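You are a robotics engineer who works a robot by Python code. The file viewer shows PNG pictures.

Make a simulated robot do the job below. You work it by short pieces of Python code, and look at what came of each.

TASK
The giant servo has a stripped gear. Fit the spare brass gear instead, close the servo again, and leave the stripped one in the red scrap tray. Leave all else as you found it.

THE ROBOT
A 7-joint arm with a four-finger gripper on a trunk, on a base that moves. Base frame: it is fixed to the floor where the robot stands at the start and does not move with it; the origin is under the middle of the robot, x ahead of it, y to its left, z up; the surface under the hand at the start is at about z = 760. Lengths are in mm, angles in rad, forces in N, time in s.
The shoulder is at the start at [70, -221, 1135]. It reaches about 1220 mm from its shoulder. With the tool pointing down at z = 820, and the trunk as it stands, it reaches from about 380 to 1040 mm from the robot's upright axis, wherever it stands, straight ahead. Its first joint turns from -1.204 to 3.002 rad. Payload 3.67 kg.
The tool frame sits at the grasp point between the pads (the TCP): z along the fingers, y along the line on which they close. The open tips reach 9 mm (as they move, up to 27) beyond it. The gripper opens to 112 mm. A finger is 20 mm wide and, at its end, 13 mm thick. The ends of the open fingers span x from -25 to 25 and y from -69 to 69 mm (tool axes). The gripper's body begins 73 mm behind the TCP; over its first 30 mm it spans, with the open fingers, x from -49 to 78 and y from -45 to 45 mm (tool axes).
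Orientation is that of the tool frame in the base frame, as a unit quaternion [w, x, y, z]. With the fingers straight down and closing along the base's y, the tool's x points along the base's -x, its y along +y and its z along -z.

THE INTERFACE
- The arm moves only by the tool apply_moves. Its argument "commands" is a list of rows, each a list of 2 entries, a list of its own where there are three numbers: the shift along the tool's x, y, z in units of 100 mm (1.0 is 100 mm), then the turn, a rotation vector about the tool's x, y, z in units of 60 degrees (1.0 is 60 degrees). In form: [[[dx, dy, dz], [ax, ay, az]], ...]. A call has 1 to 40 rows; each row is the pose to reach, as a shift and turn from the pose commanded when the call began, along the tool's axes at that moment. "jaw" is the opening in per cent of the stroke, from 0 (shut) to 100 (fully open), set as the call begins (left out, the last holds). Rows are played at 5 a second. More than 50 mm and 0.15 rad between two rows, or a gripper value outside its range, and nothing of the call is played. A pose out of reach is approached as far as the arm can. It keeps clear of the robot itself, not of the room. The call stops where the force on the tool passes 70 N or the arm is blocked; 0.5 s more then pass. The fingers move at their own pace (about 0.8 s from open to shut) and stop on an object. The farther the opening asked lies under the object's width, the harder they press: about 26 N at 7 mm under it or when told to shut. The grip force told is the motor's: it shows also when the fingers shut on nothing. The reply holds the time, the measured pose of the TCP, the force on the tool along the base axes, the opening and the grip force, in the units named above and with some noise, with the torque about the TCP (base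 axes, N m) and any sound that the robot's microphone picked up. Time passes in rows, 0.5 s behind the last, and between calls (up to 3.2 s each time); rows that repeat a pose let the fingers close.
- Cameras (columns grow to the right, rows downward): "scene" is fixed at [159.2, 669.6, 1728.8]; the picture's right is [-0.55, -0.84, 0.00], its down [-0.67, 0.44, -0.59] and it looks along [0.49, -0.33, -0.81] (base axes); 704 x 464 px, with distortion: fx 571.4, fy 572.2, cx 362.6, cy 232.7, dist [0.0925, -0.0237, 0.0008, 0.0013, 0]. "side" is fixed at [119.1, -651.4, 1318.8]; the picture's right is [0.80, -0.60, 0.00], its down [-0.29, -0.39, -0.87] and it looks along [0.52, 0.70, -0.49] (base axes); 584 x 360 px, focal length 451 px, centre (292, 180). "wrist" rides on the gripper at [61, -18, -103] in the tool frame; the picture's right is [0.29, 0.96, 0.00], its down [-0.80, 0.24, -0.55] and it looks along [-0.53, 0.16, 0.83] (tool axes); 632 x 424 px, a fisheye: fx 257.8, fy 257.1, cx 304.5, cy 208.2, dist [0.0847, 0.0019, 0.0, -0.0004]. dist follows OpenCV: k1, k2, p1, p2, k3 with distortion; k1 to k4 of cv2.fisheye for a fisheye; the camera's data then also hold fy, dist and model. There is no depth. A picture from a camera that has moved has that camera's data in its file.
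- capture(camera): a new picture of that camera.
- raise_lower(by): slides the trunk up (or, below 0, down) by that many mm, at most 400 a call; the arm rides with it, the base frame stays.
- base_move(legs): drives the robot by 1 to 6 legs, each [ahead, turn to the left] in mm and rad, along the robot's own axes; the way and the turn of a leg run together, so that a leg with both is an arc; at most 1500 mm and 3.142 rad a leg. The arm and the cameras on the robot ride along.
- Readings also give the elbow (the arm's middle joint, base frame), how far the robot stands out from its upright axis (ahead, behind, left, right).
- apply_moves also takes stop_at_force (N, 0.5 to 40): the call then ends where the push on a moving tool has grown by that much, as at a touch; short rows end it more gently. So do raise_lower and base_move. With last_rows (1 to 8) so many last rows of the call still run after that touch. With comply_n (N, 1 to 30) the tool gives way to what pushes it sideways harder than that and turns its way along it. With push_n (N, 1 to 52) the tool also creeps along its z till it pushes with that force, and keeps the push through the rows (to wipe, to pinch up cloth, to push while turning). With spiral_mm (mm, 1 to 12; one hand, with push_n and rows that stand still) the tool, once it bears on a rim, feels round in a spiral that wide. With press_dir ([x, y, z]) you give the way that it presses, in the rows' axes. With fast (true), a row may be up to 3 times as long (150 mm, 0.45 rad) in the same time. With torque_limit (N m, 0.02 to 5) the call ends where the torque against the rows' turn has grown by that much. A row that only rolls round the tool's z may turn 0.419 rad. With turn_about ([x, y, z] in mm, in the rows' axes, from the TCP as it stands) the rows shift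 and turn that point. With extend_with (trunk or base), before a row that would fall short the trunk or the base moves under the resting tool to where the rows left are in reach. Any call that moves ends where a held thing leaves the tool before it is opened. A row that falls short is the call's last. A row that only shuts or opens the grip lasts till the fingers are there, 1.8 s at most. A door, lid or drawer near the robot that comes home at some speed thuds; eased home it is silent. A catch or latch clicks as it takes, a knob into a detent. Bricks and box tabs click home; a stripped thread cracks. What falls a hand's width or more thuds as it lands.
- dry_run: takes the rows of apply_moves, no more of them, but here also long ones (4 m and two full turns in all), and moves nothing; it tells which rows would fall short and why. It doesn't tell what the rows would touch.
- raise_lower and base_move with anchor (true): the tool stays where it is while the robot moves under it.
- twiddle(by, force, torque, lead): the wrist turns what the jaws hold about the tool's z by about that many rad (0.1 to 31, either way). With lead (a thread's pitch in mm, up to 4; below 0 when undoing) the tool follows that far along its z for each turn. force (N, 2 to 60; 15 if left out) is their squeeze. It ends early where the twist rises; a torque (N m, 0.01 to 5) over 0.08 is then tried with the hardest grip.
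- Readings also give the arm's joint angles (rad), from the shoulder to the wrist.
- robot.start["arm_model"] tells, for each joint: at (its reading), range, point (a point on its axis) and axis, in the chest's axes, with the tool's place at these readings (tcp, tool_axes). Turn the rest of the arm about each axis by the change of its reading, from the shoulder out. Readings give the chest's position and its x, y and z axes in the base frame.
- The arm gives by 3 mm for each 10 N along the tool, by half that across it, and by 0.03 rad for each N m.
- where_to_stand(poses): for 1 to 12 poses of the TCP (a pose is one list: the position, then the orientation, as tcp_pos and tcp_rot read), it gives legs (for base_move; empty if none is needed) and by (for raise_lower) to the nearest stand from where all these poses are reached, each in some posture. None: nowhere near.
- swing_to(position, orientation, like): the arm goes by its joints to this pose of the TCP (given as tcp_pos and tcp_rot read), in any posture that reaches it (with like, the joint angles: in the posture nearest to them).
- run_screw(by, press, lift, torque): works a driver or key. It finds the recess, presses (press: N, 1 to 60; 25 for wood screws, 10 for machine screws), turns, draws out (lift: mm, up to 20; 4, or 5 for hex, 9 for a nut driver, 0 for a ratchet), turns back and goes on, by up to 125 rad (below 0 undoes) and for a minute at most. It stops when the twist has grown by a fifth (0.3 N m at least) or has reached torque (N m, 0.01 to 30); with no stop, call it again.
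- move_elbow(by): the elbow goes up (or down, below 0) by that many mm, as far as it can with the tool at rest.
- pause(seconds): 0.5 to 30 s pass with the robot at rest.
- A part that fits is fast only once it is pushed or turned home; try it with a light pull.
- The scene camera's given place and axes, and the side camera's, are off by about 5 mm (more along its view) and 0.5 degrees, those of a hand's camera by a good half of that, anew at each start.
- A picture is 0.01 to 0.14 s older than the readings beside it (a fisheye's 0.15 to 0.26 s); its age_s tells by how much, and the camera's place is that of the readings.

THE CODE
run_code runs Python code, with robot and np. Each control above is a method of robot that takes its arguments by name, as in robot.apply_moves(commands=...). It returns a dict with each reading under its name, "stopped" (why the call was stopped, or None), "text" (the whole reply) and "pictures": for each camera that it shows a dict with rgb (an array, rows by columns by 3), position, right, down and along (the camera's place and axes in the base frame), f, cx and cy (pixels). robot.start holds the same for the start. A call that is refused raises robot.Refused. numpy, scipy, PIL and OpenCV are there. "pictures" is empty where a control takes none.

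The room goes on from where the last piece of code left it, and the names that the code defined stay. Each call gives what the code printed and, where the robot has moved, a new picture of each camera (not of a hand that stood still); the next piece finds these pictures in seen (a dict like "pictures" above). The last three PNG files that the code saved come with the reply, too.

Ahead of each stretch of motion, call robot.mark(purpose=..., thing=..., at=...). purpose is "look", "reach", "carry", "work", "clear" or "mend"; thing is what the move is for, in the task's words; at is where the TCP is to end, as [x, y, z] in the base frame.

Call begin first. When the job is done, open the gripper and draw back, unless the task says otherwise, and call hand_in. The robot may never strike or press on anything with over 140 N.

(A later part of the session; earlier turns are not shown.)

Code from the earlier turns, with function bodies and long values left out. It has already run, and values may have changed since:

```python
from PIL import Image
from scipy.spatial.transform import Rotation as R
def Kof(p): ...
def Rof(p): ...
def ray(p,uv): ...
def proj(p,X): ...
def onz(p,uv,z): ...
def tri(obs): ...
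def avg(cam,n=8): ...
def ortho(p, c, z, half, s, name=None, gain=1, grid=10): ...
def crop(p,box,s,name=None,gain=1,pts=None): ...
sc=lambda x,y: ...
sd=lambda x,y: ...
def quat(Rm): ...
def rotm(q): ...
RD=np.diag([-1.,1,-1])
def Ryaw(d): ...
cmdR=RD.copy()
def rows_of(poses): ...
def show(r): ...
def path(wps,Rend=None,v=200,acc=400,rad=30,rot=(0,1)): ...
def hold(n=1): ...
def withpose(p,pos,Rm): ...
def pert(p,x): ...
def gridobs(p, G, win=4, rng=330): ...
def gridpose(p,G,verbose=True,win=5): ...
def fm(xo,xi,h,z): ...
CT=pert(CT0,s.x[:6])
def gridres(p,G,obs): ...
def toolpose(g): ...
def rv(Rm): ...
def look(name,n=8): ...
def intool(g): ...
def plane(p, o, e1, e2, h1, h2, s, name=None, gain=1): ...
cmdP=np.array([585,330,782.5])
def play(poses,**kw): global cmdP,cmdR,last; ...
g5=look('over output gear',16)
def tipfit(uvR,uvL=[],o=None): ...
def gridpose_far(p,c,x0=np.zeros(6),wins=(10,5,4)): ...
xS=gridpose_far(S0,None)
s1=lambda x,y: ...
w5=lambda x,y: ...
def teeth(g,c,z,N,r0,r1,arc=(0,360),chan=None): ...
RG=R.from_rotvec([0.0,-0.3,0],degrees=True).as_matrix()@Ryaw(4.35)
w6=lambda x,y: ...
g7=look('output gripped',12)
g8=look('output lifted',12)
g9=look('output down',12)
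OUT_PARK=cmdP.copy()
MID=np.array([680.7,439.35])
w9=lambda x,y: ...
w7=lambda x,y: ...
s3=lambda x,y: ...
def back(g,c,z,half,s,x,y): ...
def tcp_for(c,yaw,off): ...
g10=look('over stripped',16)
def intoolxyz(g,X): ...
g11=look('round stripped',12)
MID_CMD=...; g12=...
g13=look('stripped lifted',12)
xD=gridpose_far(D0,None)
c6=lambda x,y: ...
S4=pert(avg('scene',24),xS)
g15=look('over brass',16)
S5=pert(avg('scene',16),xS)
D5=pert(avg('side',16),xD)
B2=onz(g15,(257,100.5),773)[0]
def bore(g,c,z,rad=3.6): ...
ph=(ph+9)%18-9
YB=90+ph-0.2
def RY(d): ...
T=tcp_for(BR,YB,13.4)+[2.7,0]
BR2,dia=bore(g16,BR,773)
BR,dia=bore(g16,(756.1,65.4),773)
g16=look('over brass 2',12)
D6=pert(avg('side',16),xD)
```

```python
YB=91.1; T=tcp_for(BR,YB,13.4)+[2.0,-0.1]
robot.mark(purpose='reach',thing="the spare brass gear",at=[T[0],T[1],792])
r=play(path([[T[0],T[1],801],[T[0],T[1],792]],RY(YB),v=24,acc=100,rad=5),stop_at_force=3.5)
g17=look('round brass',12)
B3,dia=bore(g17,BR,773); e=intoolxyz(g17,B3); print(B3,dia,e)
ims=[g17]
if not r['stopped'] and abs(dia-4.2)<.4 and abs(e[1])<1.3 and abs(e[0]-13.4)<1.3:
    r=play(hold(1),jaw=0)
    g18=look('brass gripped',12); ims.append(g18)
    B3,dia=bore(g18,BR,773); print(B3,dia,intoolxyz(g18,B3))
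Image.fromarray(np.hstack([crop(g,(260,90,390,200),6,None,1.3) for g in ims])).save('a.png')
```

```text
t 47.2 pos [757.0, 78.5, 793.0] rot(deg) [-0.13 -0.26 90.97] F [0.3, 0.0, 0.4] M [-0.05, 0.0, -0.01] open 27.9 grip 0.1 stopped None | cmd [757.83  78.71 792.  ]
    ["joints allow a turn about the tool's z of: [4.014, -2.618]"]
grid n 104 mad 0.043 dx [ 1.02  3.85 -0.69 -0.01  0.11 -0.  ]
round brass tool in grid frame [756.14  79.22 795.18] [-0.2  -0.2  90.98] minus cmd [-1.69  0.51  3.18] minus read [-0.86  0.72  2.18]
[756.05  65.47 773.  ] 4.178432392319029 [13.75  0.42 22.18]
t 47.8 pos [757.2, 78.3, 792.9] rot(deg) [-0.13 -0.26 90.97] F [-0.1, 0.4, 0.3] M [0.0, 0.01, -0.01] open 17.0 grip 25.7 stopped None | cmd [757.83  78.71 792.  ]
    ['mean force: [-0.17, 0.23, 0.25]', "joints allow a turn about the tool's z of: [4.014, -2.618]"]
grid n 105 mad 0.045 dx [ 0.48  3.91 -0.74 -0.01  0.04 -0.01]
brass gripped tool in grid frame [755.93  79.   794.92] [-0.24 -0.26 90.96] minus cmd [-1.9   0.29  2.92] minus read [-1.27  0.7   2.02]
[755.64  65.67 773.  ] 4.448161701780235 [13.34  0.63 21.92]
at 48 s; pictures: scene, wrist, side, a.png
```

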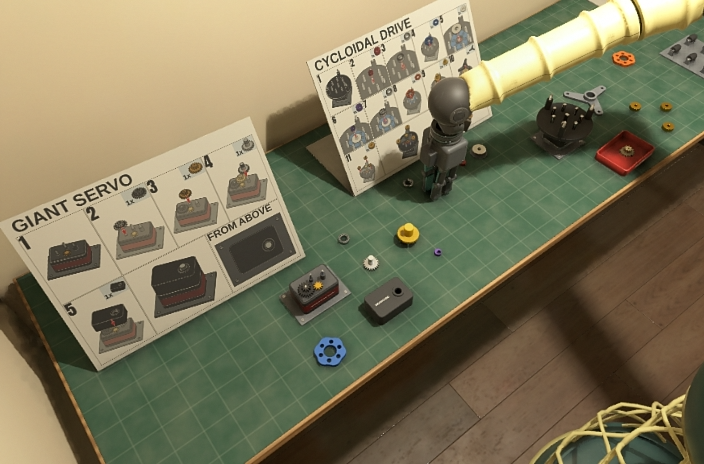

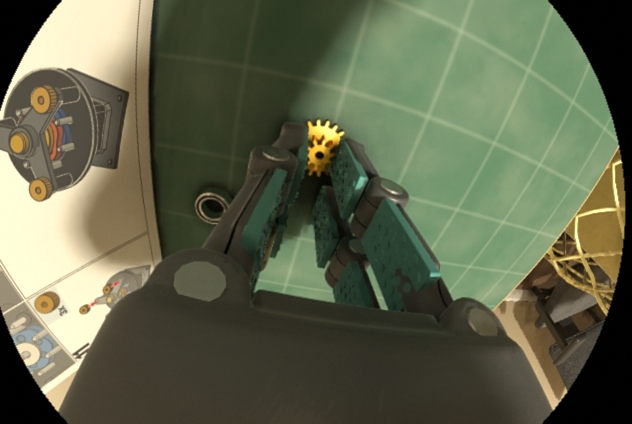

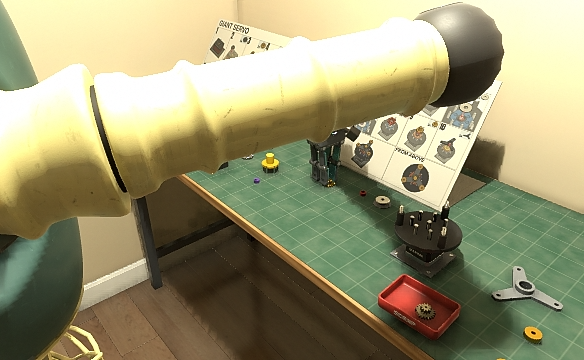

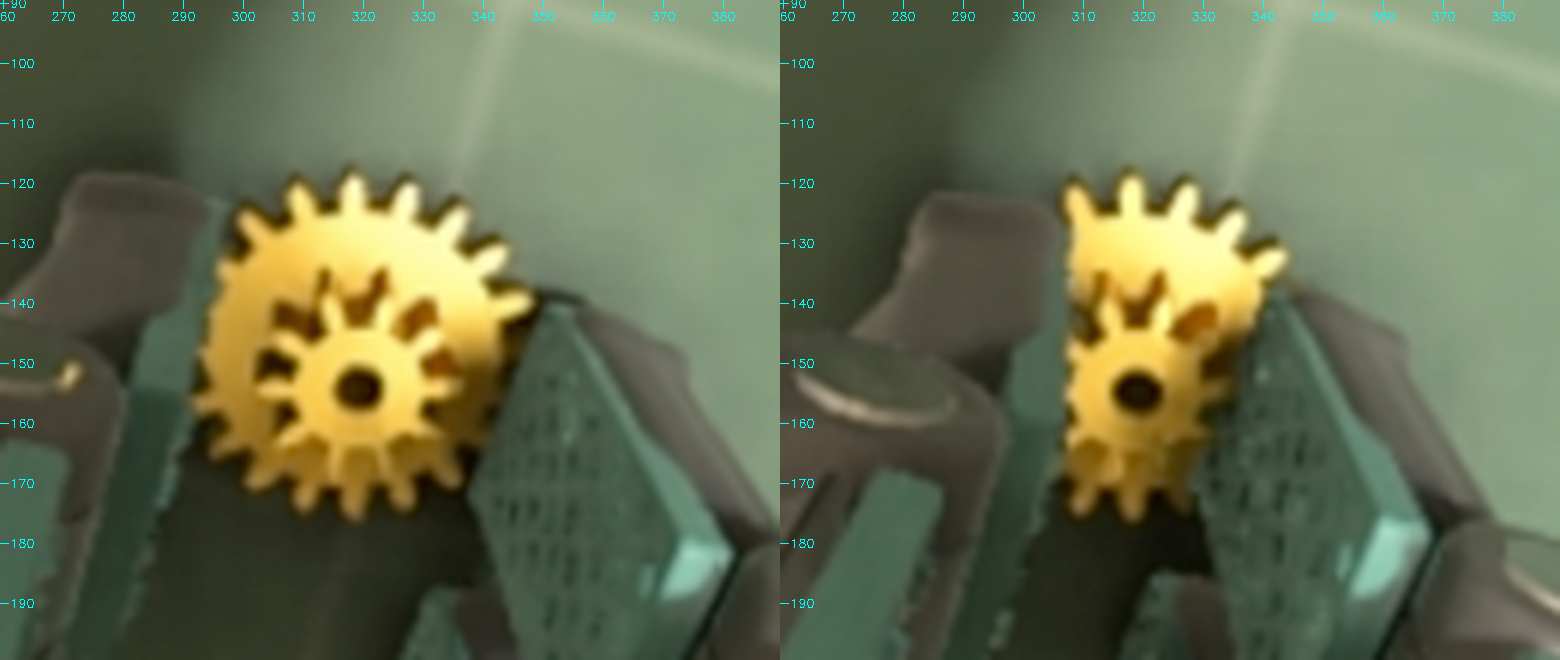

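```python
def RY(d): return R.from_rotvec([-0.05,-0.25,0],degrees=True).as_matrix()@Ryaw(d)
YM=71.65
T=MID_CMD[:2]+tcp_for(MID,YM,13.35)-tcp_for(MID,72.15,13.35)
robot.mark(purpose='carry',thing="the spare brass gear, to its pin in the servo",at=[T[0],T[1],847.5])
r=play(path([[cmdP[0],cmdP[1],890],[T[0],T[1],890],[T[0],T[1],866]],RY(YM),v=200,rad=[70,22],rot=(.1,.85)))
g19=look('brass over pin',16)
def inhand_bore(g,z=21.9):
    # a virtual camera with the tool at the origin, fingers down, yaw 0
    q=withpose(g,RD@CT['position'],Rof(CT)@RD.T); b,d=bore(q,(-13.4,.5),-z); return RD@b,d,q
for g in (g13,g18,g19):
    b,d,q=inhand_bore(g); print(b,d,'wheel phase in hand',teeth(q,RD@b,-30.3,20,14.5,15.8,(130,215)))
b=inhand_bore(g19)[0]
print('gear bottom centre',g19['tool'][0]+g19['tool'][1]@(b+[0,0,13]),'cream seated',g12['tool'][0]+g12['tool'][1]@inhand_bore(g13)[0])
w11=lambda x,y:(260+x/6-.5,90+y/6-.5)
print('pin top',tri([(g11,w11(355,404)),(S4,s3(408,308)),(g9,w9(531,716))]))
print('motor pinion phase',[teeth(g,(659.8,435.6),815.5,10,6.8,8.3,(170,300),chan=(1,0,-1)) for g in (g5,g10,g13,g19)])
Image.fromarray(np.hstack([crop(g,(260,90,390,200),6,None,1.3) for g in (g13,g19)])).save('a.png')
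```

```text
t 51.8 pos [687.1, 452.1, 866.4] rot(deg) [ 0.   -0.12 71.86] F [0.1, -0.4, -0.5] M [-0.01, 0.01, -0.01] open 17.0 grip 25.9 stopped None | cmd [687.83 451.7  866.  ]
    ["joints allow a turn about the tool's z of: [1.047, -2.967]"]
grid n 112 mad 0.034 dx [ 1.83  4.27 -0.34 -0.01  0.02  0.01]
brass over pin tool in grid frame [685.64 453.26 869.16] [-0.2   0.01 71.89] minus cmd [-2.19  1.55  3.16] minus read [-1.46  1.16  2.76]
[13.06 -1.19 21.9 ] 5.362769640466154 wheel phase in hand (12.16, 13.4)
[13.35  0.61 21.9 ] 4.4255629355923345 wheel phase in hand (1.31, 46.1)
[13.54  0.18 21.9 ] 4.5440909230276745 wheel phase in hand (16.72, 9.1)
gear bottom centre [681.33 440.35 834.28] cream seated [682.35 439.12 828.43]
pin top (array([680.82, 439.33, 830.1 ]), [array([ 0.5, -0.5]), array([-0.1,  0. ]), array([-0.1,  0.3])])
motor pinion phase [(33.86, 15.6), (1.87, 12.7), (1.89, 12.6), (1.79, 13.2)]
at 52 s; pictures: scene, wrist, side, a.png
```

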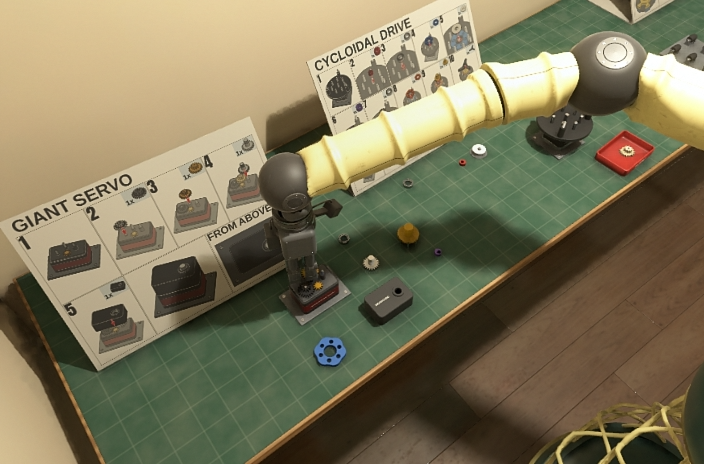

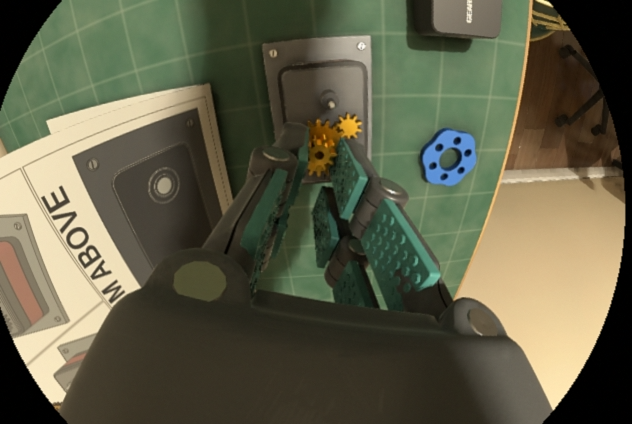

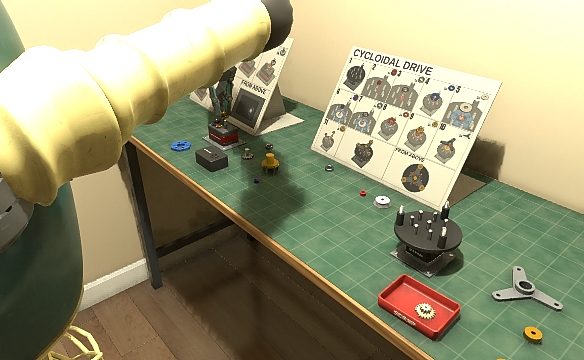

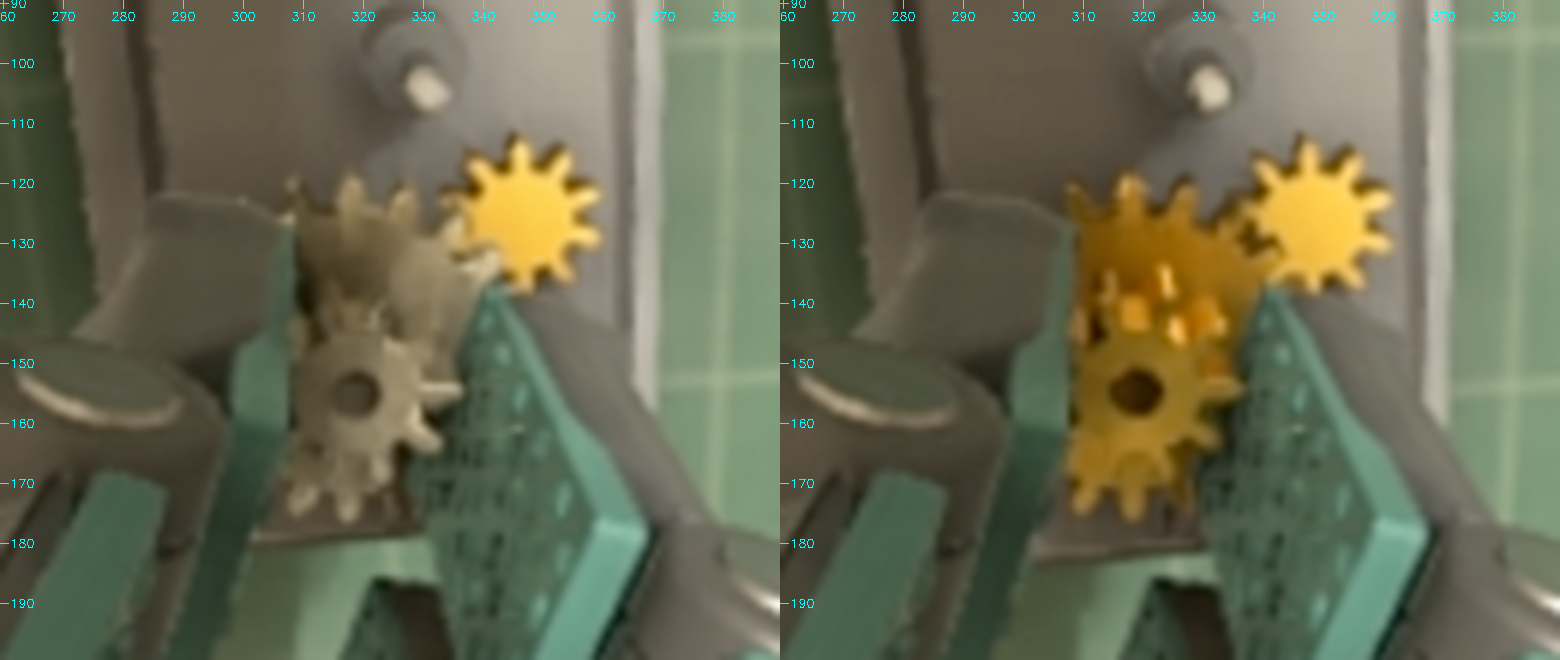

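```python
BH=np.array([13.38,0.42,34.9])
def gearbottom(g,h=None): return g['tool'][0]+g['tool'][1]@(BH if h is None else h)
print('reference',gearbottom(g12))
e=np.r_[gearbottom(g12)[:2]-gearbottom(g19)[:2],0]; print(e)
r=play([(cmdP+e*.7+[0,0,-1.5],cmdR),(cmdP+e+[0,0,-3],cmdR)])
g20=look('brass at pin',10); print(gearbottom(g20))
```

```text
reference [680.74 439.3  815.43]
[-0.41 -1.28  0.  ]
t 52.6 pos [687.9, 450.6, 863.1] rot(deg) [ 0.    0.   71.86] F [-0.1, 0.1, -0.5] M [0.03, -0.04, 0.0] open 17.0 grip 25.3 stopped None | cmd [687.42 450.42 863.  ]
    ["joints allow a turn about the tool's z of: [1.222, -2.967]"]
grid n 112 mad 0.038 dx [ 0.85  2.08  1.36 -0.08 -0.03  0.05]
brass at pin tool in grid frame [685.26 451.31 867.38] [-0.17  0.   71.88] minus cmd [-2.16  0.89  4.38] minus read [-2.64  0.71  4.28]
[680.76 438.64 832.5 ]
at 53 s; pictures: scene, wrist, side
```

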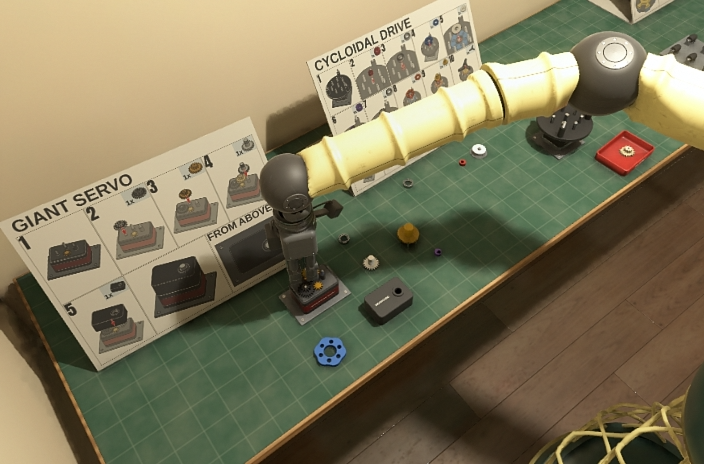

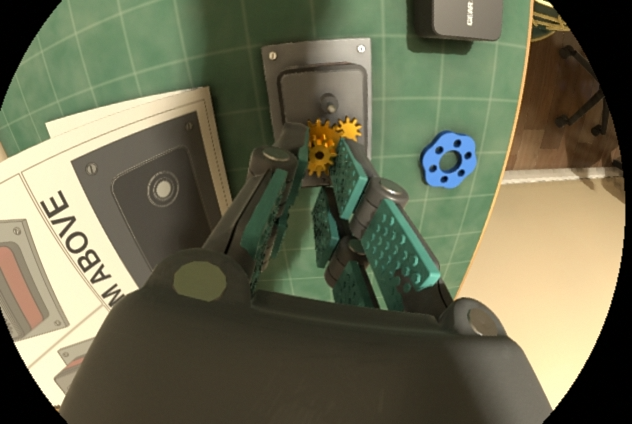

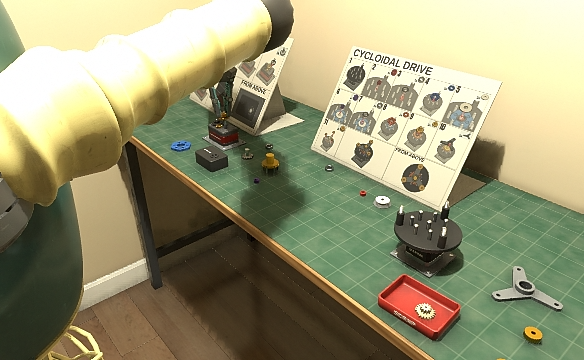

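```python
robot.mark(purpose='work',thing="slide the brass gear onto its pin",at=[687.4,451,846.5])
p0=cmdP.copy()
r=play([(p0+[0,.55+.4*z/18,-z],cmdR) for z in (1,2.5,4,5.5,7.5,9.5,11,12.5,14,15.5,17,18.5)],stop_at_force=4)
g21=look('brass in',12); print(gearbottom(g21))
Image.fromarray(np.hstack([crop(g,(260,90,390,200),6,None,1.3) for g in (g12,g21)])).save('a.png')
```

```text
t 53.8 pos [688.2, 451.1, 862.5] rot(deg) [ 0.    0.   71.86] F [-1.3, 0.4, -0.3] M [0.01, 0.05, 0.0] open 17.0 grip 25.7 stopped stopped in row 4: the force on the tool changed by as much as was asked; the commanded pose now lies on the row's line, as far along as the tool got | cmd [687.42 450.81 862.33]
    ["joints allow a turn about the tool's z of: [0.873, -2.967]", "stopped in row 4: the force on the tool changed by as much as was asked; the commanded pose now lies on the row's line, as far along as the tool got"]
grid n 110 mad 0.035 dx [-0.09  2.07  1.04 -0.03 -0.03  0.02]
brass in tool in grid frame [685.3  452.21 864.66] [-0.15  0.02 71.87] minus cmd [-2.13  1.41  2.33] minus read [-2.9   1.11  2.16]
[680.77 439.55 829.78]
at 54 s; pictures: scene, wrist, side, a.png
```

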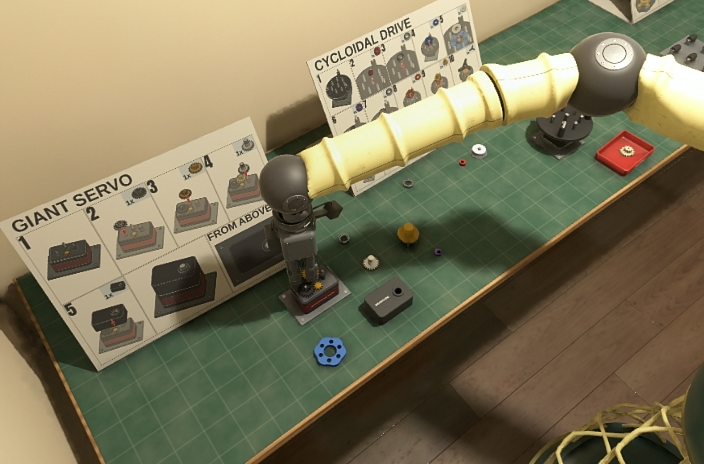

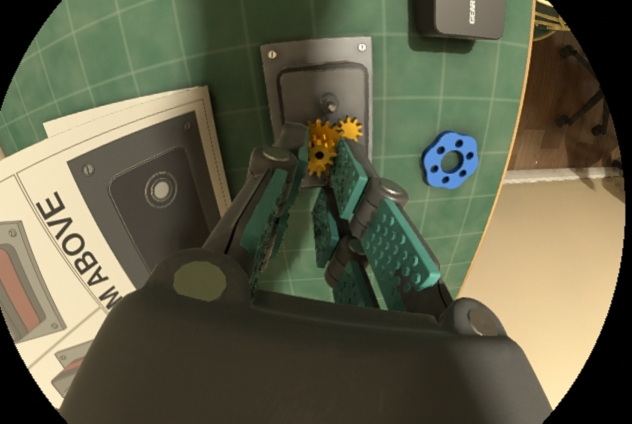

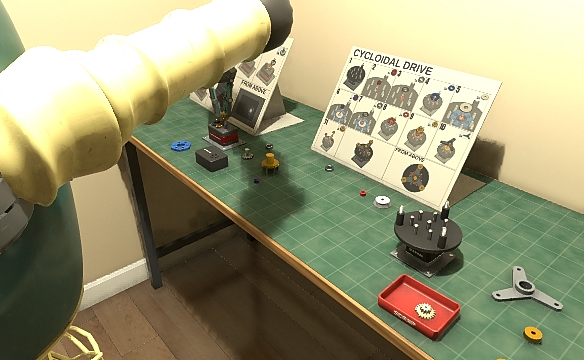

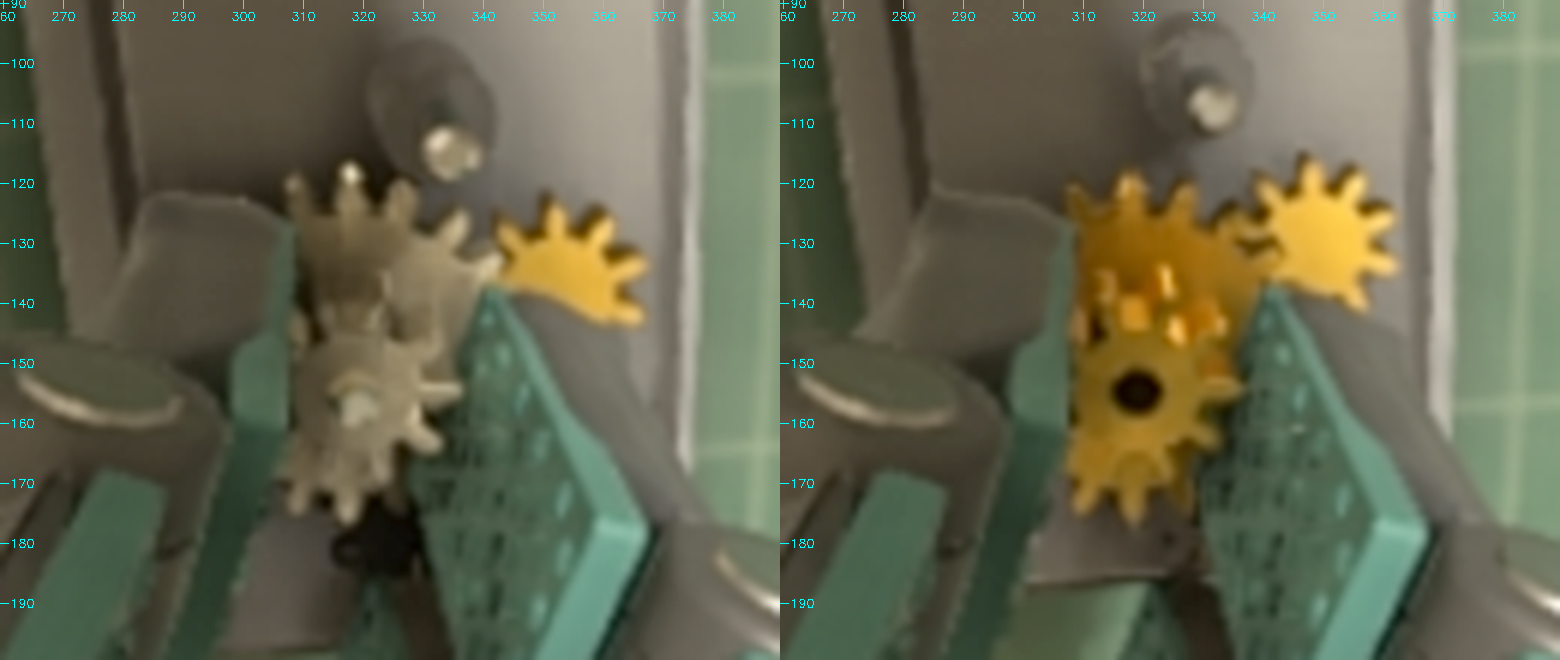

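```python
cmdP=np.array([687.42,450.98,862.4]); p0=cmdP.copy()
r=play([(p0+[0,-.2,-z],cmdR) for z in (.7,1.5,2.5,3.5,5,7,8.5,10,11.5,13,14.5,16,17.5)],stop_at_force=8)
g21=look('brass in',12); print(gearbottom(g21))
Image.fromarray(np.hstack([crop(g,(260,90,390,200),6,None,1.3) for g in (g12,g21)])).save('a.png')
```

```text
t 56.6 pos [687.9, 450.9, 847.8] rot(deg) [ 0.   -0.24 71.77] F [2.1, 4.0, 4.4] M [0.06, -0.05, 0.01] open 17.0 grip 25.8 stopped None | cmd [687.42 450.78 844.9 ]
    ["joints allow a turn about the tool's z of: [0.873, -2.967]"]
grid n 108 mad 0.037 dx [ 1.1   1.73  0.86 -0.08 -0.03  0.06]
brass in tool in grid frame [685.13 452.15 850.19] [-0.12 -0.13 71.89] minus cmd [-2.29  1.37  5.29] minus read [-2.77  1.25  2.39]
[680.67 439.55 815.28]
at 57 s; pictures: scene, wrist, side, a.png
```

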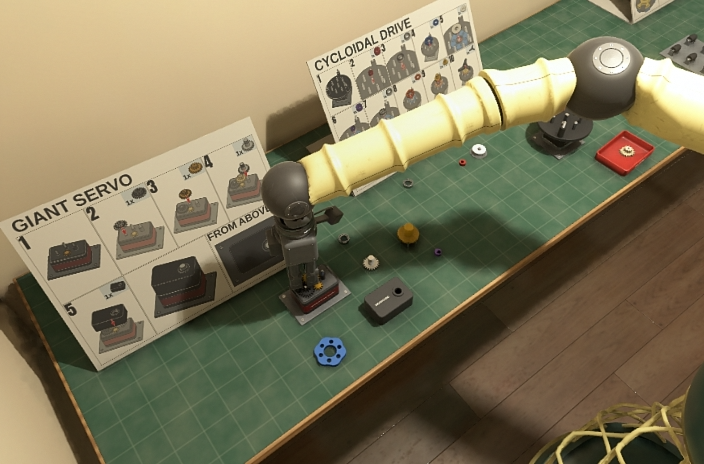

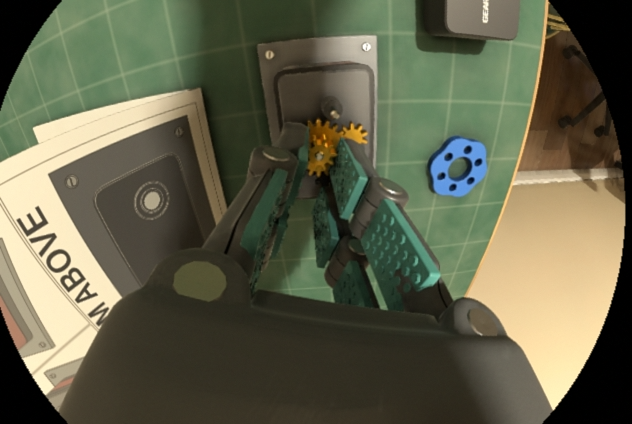

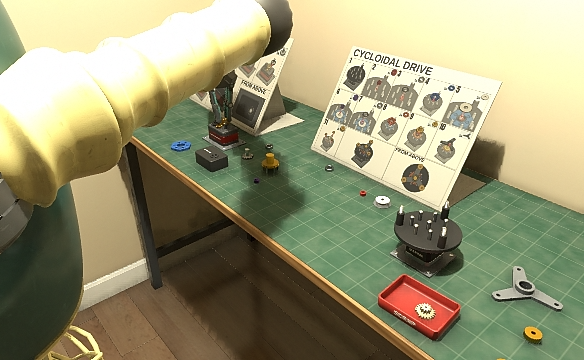

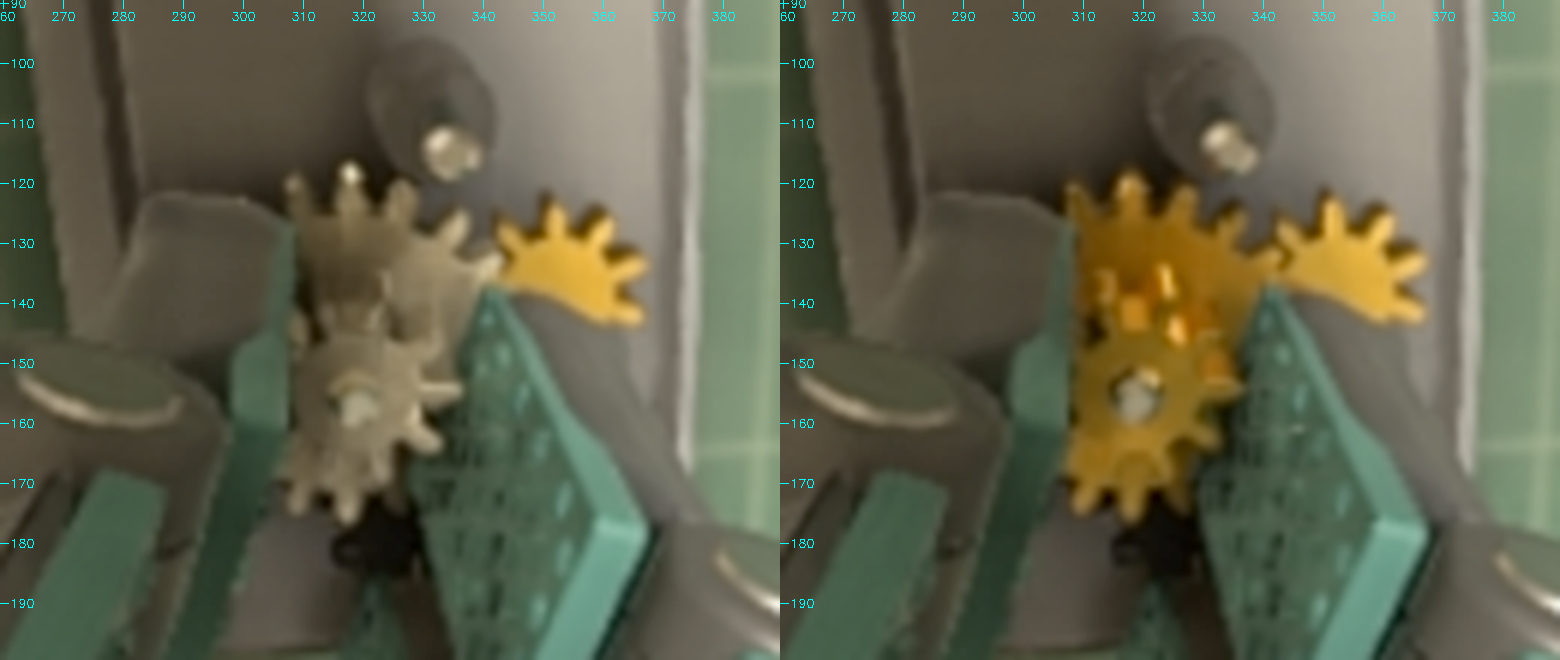

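```python
robot.mark(purpose='clear',thing="the brass gear",at=[687.6,451.4,880])
r=play([(cmdP+[.2,.6,1.0],cmdR)],jaw=25)
robot.mark(purpose='reach',thing="the output gear",at=list(OUT_PARK))
r=play(path([[cmdP[0],cmdP[1],888],[693,308,888],[693,308,815]],RG,v=150,rad=[24,45],rot=(.08,.85)))
g22=look('over output',16)
ortho(g22,(675.3,307.7),783.5,30,15,'a.png',1.3)
Image.fromarray(np.hstack([ortho(g,(675,440),821,35,10,None,1.3) for g in (g9,g22)])).save('b.png')
for z in (828,828.5,829): print('brass pinion',z,teeth(g22,MID,z,10,6.8,8.3),teeth(g9,MID,z,10,6.8,8.3))
for z in (819.5,820,820.5): print('brass wheel',z,teeth(g22,MID,z,20,14.5,15.8),teeth(g9,MID,z,20,14.5,15.8))
OH=intoolxyz(g7,[674.05,417.85,821.5]); print(OH,gearbottom(g9,OH)); print(teeth(g22,gearbottom(g9,OH),764.8,20,14.5,15.8))
crop(avg('scene',16),(285,255,345,310),16,'c.png',1.3)
```

```text
t 57.4 pos [686.6, 451.0, 847.6] rot(deg) [-0.37 -0.24 71.86] F [1.3, -0.9, 5.2] M [0.04, 0.08, -0.01] open 28.2 grip 0.1 stopped None | cmd [687.62 451.38 845.9 ]
    ["joints allow a turn about the tool's z of: [0.698, -2.967]"]
t 60.7 pos [693.5, 306.9, 817.1] rot(deg) [ 0.34 -0.11  4.47] F [0.7, -0.5, -0.4] M [0.0, 0.03, 0.02] open 28.2 grip 0.0 stopped None | cmd [693. 308. 815.]
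    ["joints allow a turn about the tool's z of: [1.92, -4.189]"]
grid n 145 mad 0.042 dx [-1.5  -1.41 -0.49  0.02  0.05 -0.08]
over output tool in grid frame [690.09 308.37 818.16] [ 0.09 -0.05  4.47] minus cmd [-2.91  0.37  3.16] minus read [-3.41  1.47  1.06]
brass pinion 828 (0.35, 16.3) (35.77, 13.5)
brass pinion 828.5 (0.52, 15.0) (35.61, 21.8)
brass pinion 829 (3.5, 1.3) (35.42, 8.9)
brass wheel 819.5 (0.1, 16.5) (17.3, 10.9)
brass wheel 820 (0.34, 16.0) (17.73, 14.1)
brass wheel 820.5 (1.34, 3.9) (0.26, 5.7)
[15.29  0.03 38.56] [675.26 307.66 759.99]
(10.48, 27.8)
at 61 s; pictures: scene, wrist, side, a.png, b.png, c.png
```

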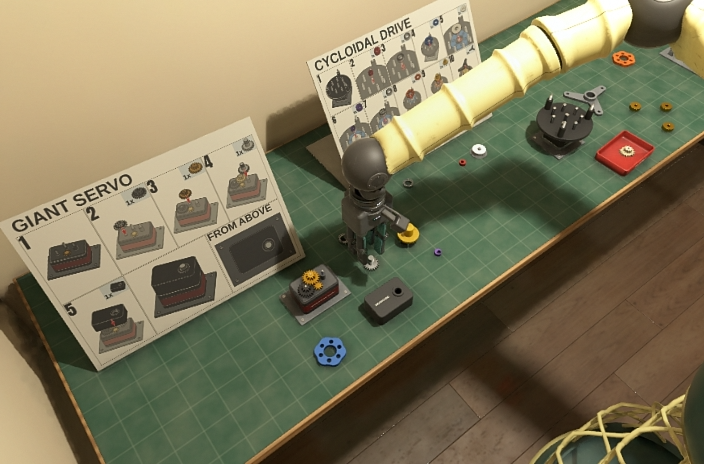

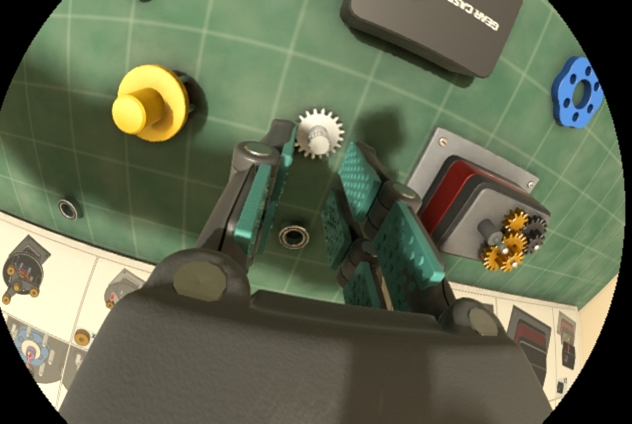

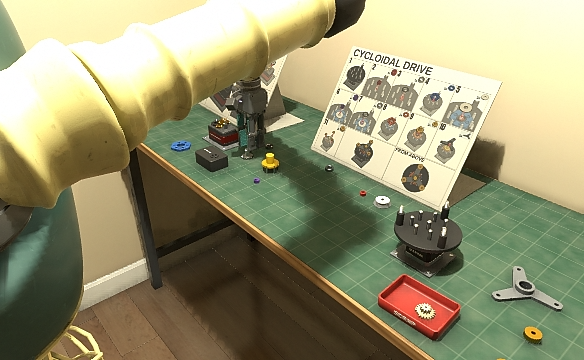

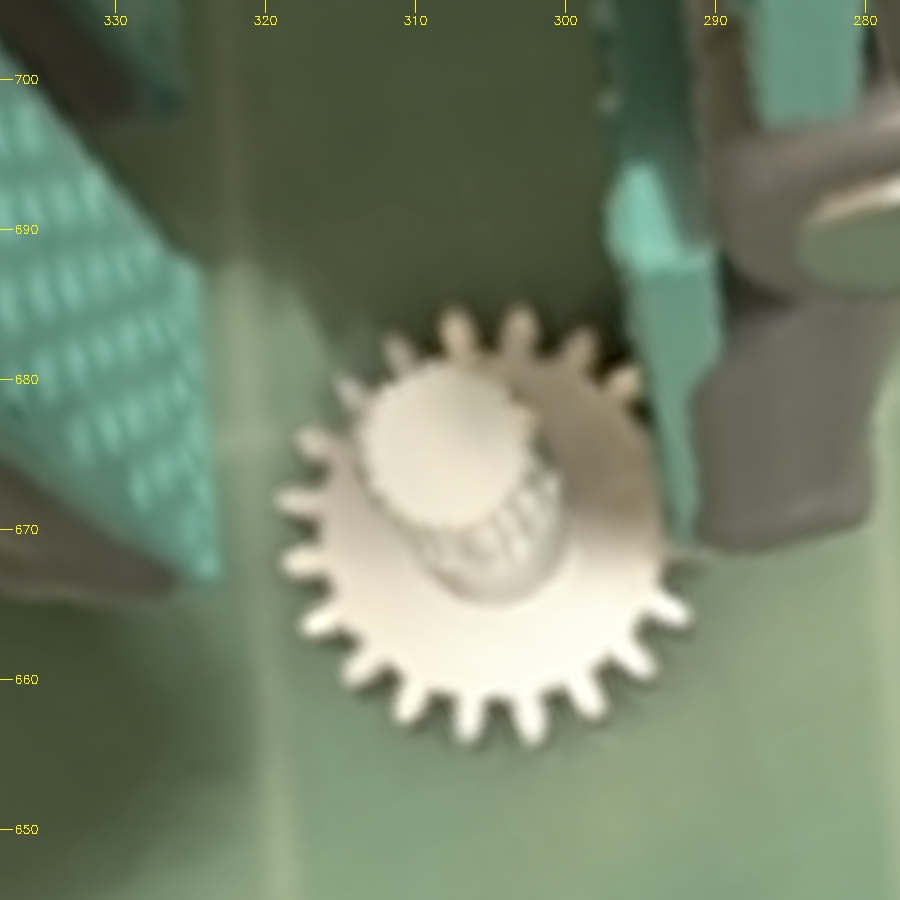

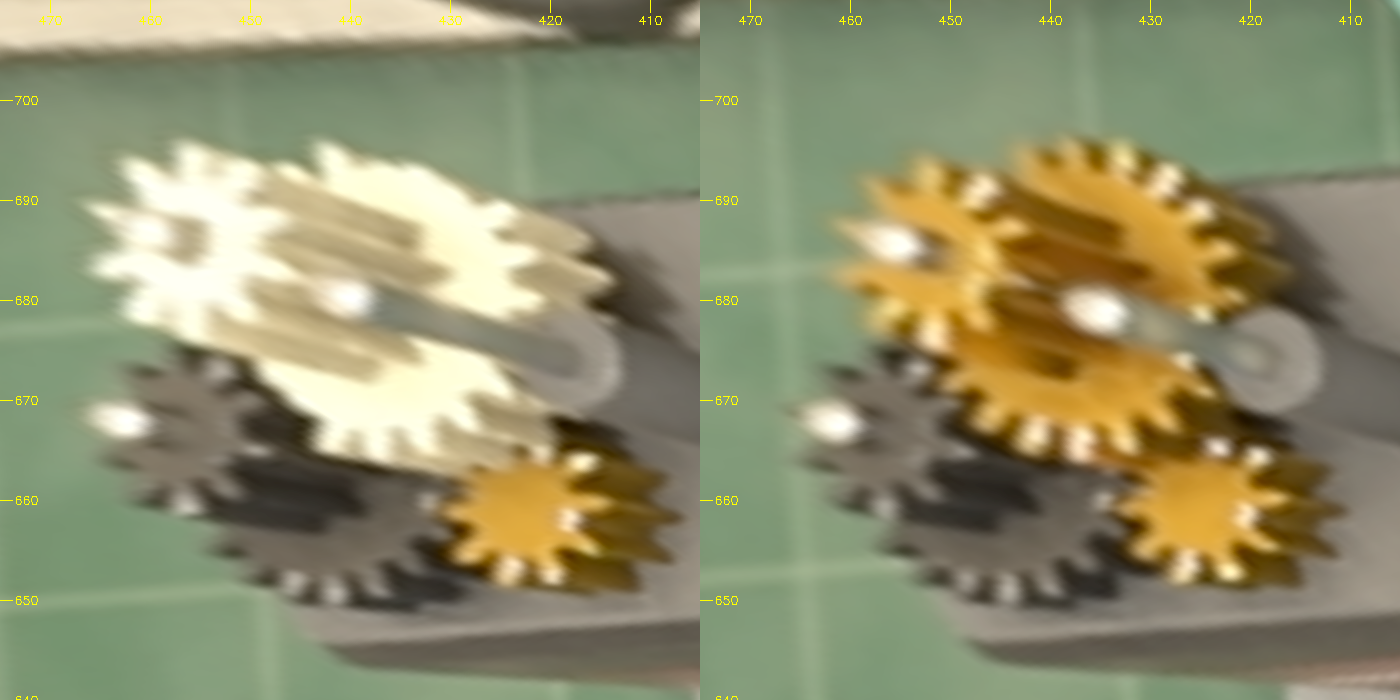

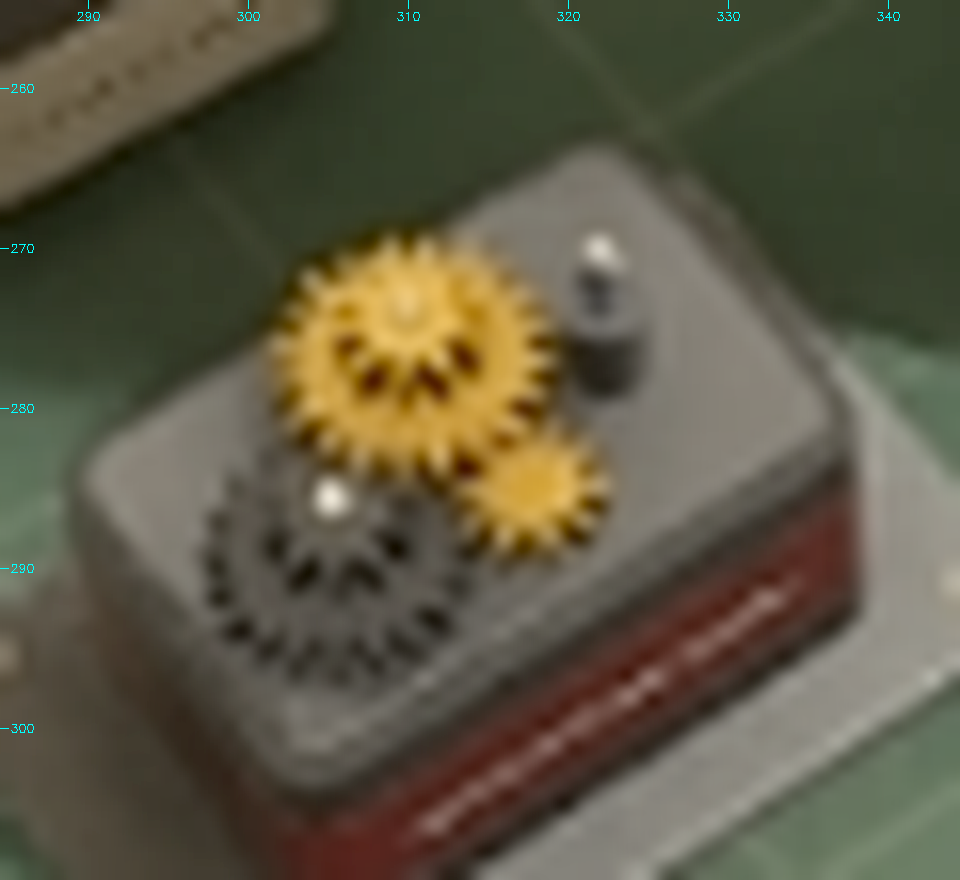

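```python
r=play(path([[693.2,308.1,795.7]],RG,v=50))
g23=look('round output',8)
print(intoolxyz(g23,[675.4,307.9,760]),teeth(g23,(675.35,307.8),764.8,20,14.5,15.8))
ims=[g7,g23]
if teeth(g23,(675.35,307.8),764.8,20,14.5,15.8)[1]>15:
    r=play(hold(1),jaw=0)
    g24=look('output regripped',12); ims=[g9,g24]
    print(intoolxyz(g24,[675.4,307.9,760]))
Image.fromarray(np.hstack([crop(g,(280,100,370,180),9,None,1.3) for g in ims])).save('a.png')
```

```text
t 61.6 pos [693.3, 307.6, 796.1] rot(deg) [ 0.34 -0.23  4.59] F [0.9, 0.5, 0.6] M [0.0, -0.02, 0.01] open 28.2 grip 0.1 stopped None | cmd [693.2 308.1 795.7]
    ["joints allow a turn about the tool's z of: [1.92, -4.189]"]
grid n 123 mad 0.043 dx [ 1.12  0.68  2.09  0.    0.09 -0.06]
round output tool in grid frame [689.81 309.36 800.94] [ 0.17 -0.12  4.51] minus cmd [-3.39  1.26  5.24] minus read [-3.49  1.76  4.84]
[14.57 -0.43 40.91] (10.6, 22.4)
t 62.4 pos [692.5, 307.4, 797.4] rot(deg) [ 0.34 -0.23  4.59] F [-0.2, -1.2, 0.2] M [0.02, 0.02, 0.01] open 11.8 grip 25.7 stopped None | cmd [693.2 308.1 795.7]
    ['mean force: [-0.09, 0.16, -0.05]', "joints allow a turn about the tool's z of: [1.92, -4.189]"]
grid n 119 mad 0.055 dx [ 0.76 -0.77  0.17 -0.   -0.03  0.08]
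output regripped tool in grid frame [690.24 309.31 799.12] [ 0.17 -0.11  4.5 ] minus cmd [-2.96  1.21  3.42] minus read [-2.26  1.91  1.72]
[14.98 -0.35 39.09]
at 62 s; pictures: scene, wrist, side, a.png
```

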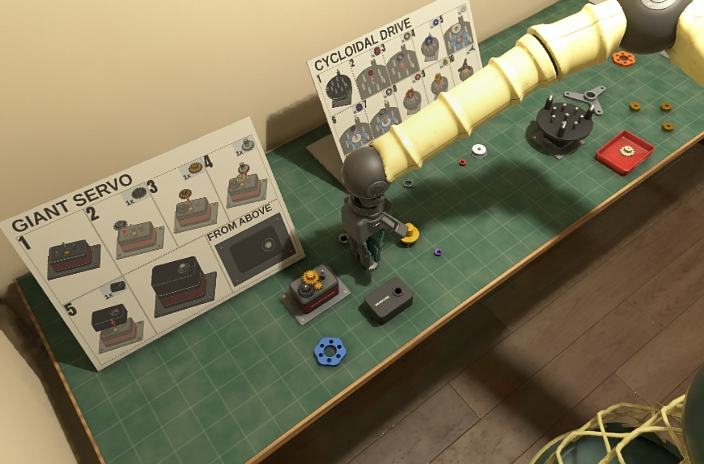

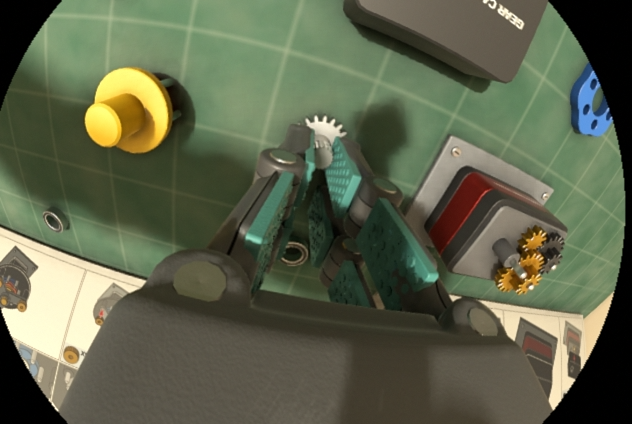

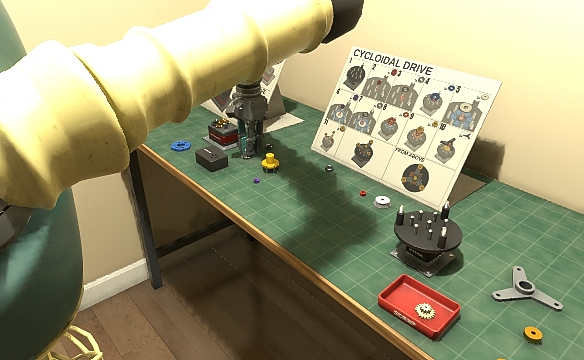

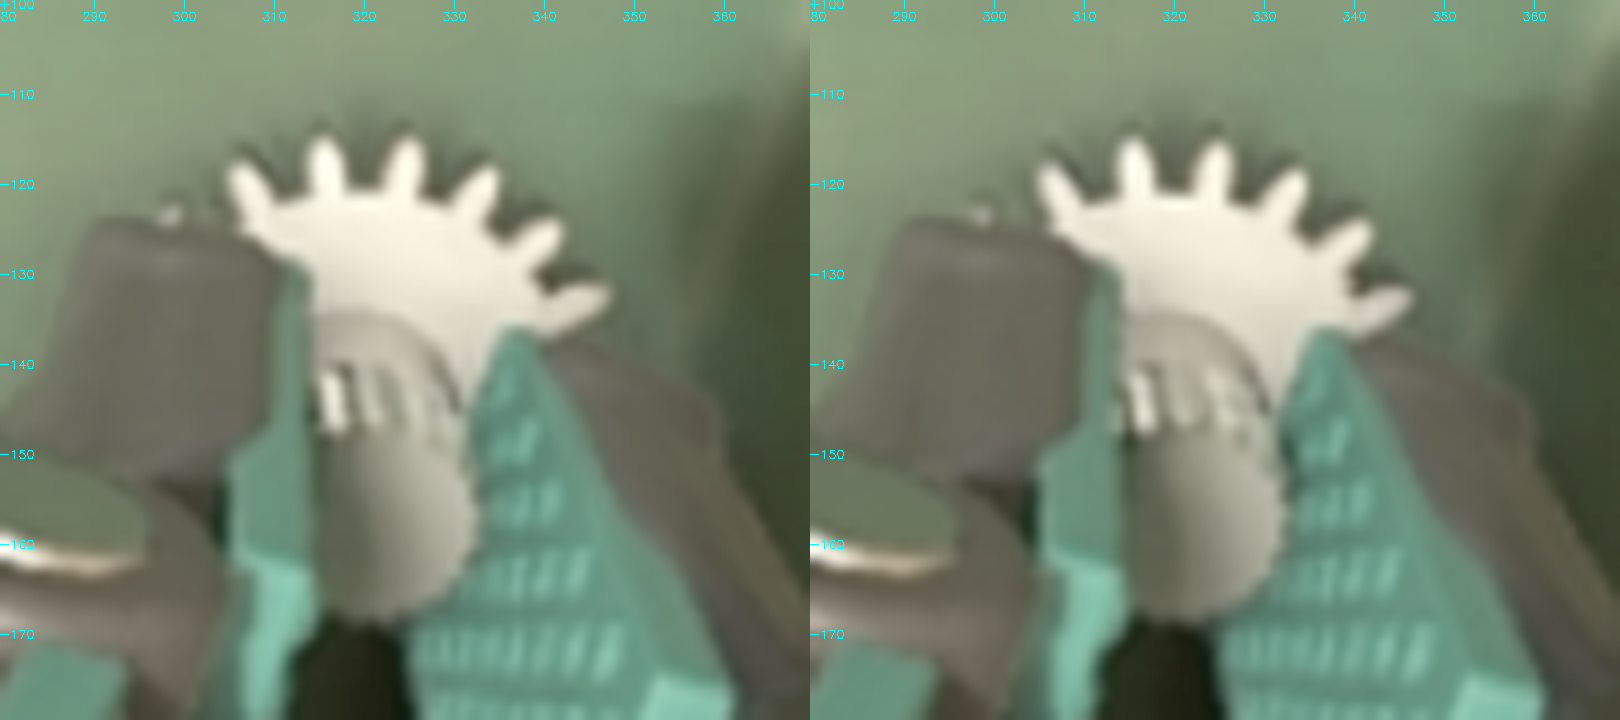

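```python
OH2=np.array([14.96,0.05,39.1]); OUT=np.array([674.05,417.85])
RO=R.from_rotvec([-0.1,-0.25,0],degrees=True).as_matrix()@Ryaw(4.0)
robot.mark(purpose='carry',thing="the output gear, back to its post",at=[692.2,417.7,857])
r=play(path([[cmdP[0],cmdP[1],894],[692.2,417.7,894],[692.2,417.7,871]],RO,v=150,rad=[45,20]))
g25=look('output over pin',12); print(gearbottom(g25,OH2))
print('pin',tri([(g11,w11(455,158)),(g13,w11(428,92)),(g22,back(g22,(675,440),821,35,10,385,307)),(g9,w9(462,603))]))
Image.fromarray(np.hstack([crop(g,(280,100,370,180),9,None,1.3) for g in (g8,g25)])).save('a.png')
```

```text
t 64.7 pos [691.8, 416.5, 871.7] rot(deg) [-0.23 -0.46  3.9 ] F [-0.3, -0.1, -0.1] M [0.01, -0.02, 0.02] open 11.8 grip 25.6 stopped None | cmd [692.2 417.7 871. ]
    ["joints allow a turn about the tool's z of: [1.571, -4.189]"]
grid n 248 mad 0.038 dx [ 0.16  1.04 -0.52 -0.24  0.09 -0.05]
output over pin tool in grid frame [688.59 419.17 874.28] [-0.35 -0.27  3.96] minus cmd [-3.61  1.47  3.28] minus read [-3.21  2.67  2.58]
[673.85 417.96 835.11]
pin (array([673.69, 417.93, 832.53]), [array([-0.2, -0.1]), array([0.2, 0.2]), array([-0.2, -0.4]), array([0.1, 0.4])])
at 65 s; pictures: scene, wrist, side, a.png
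```

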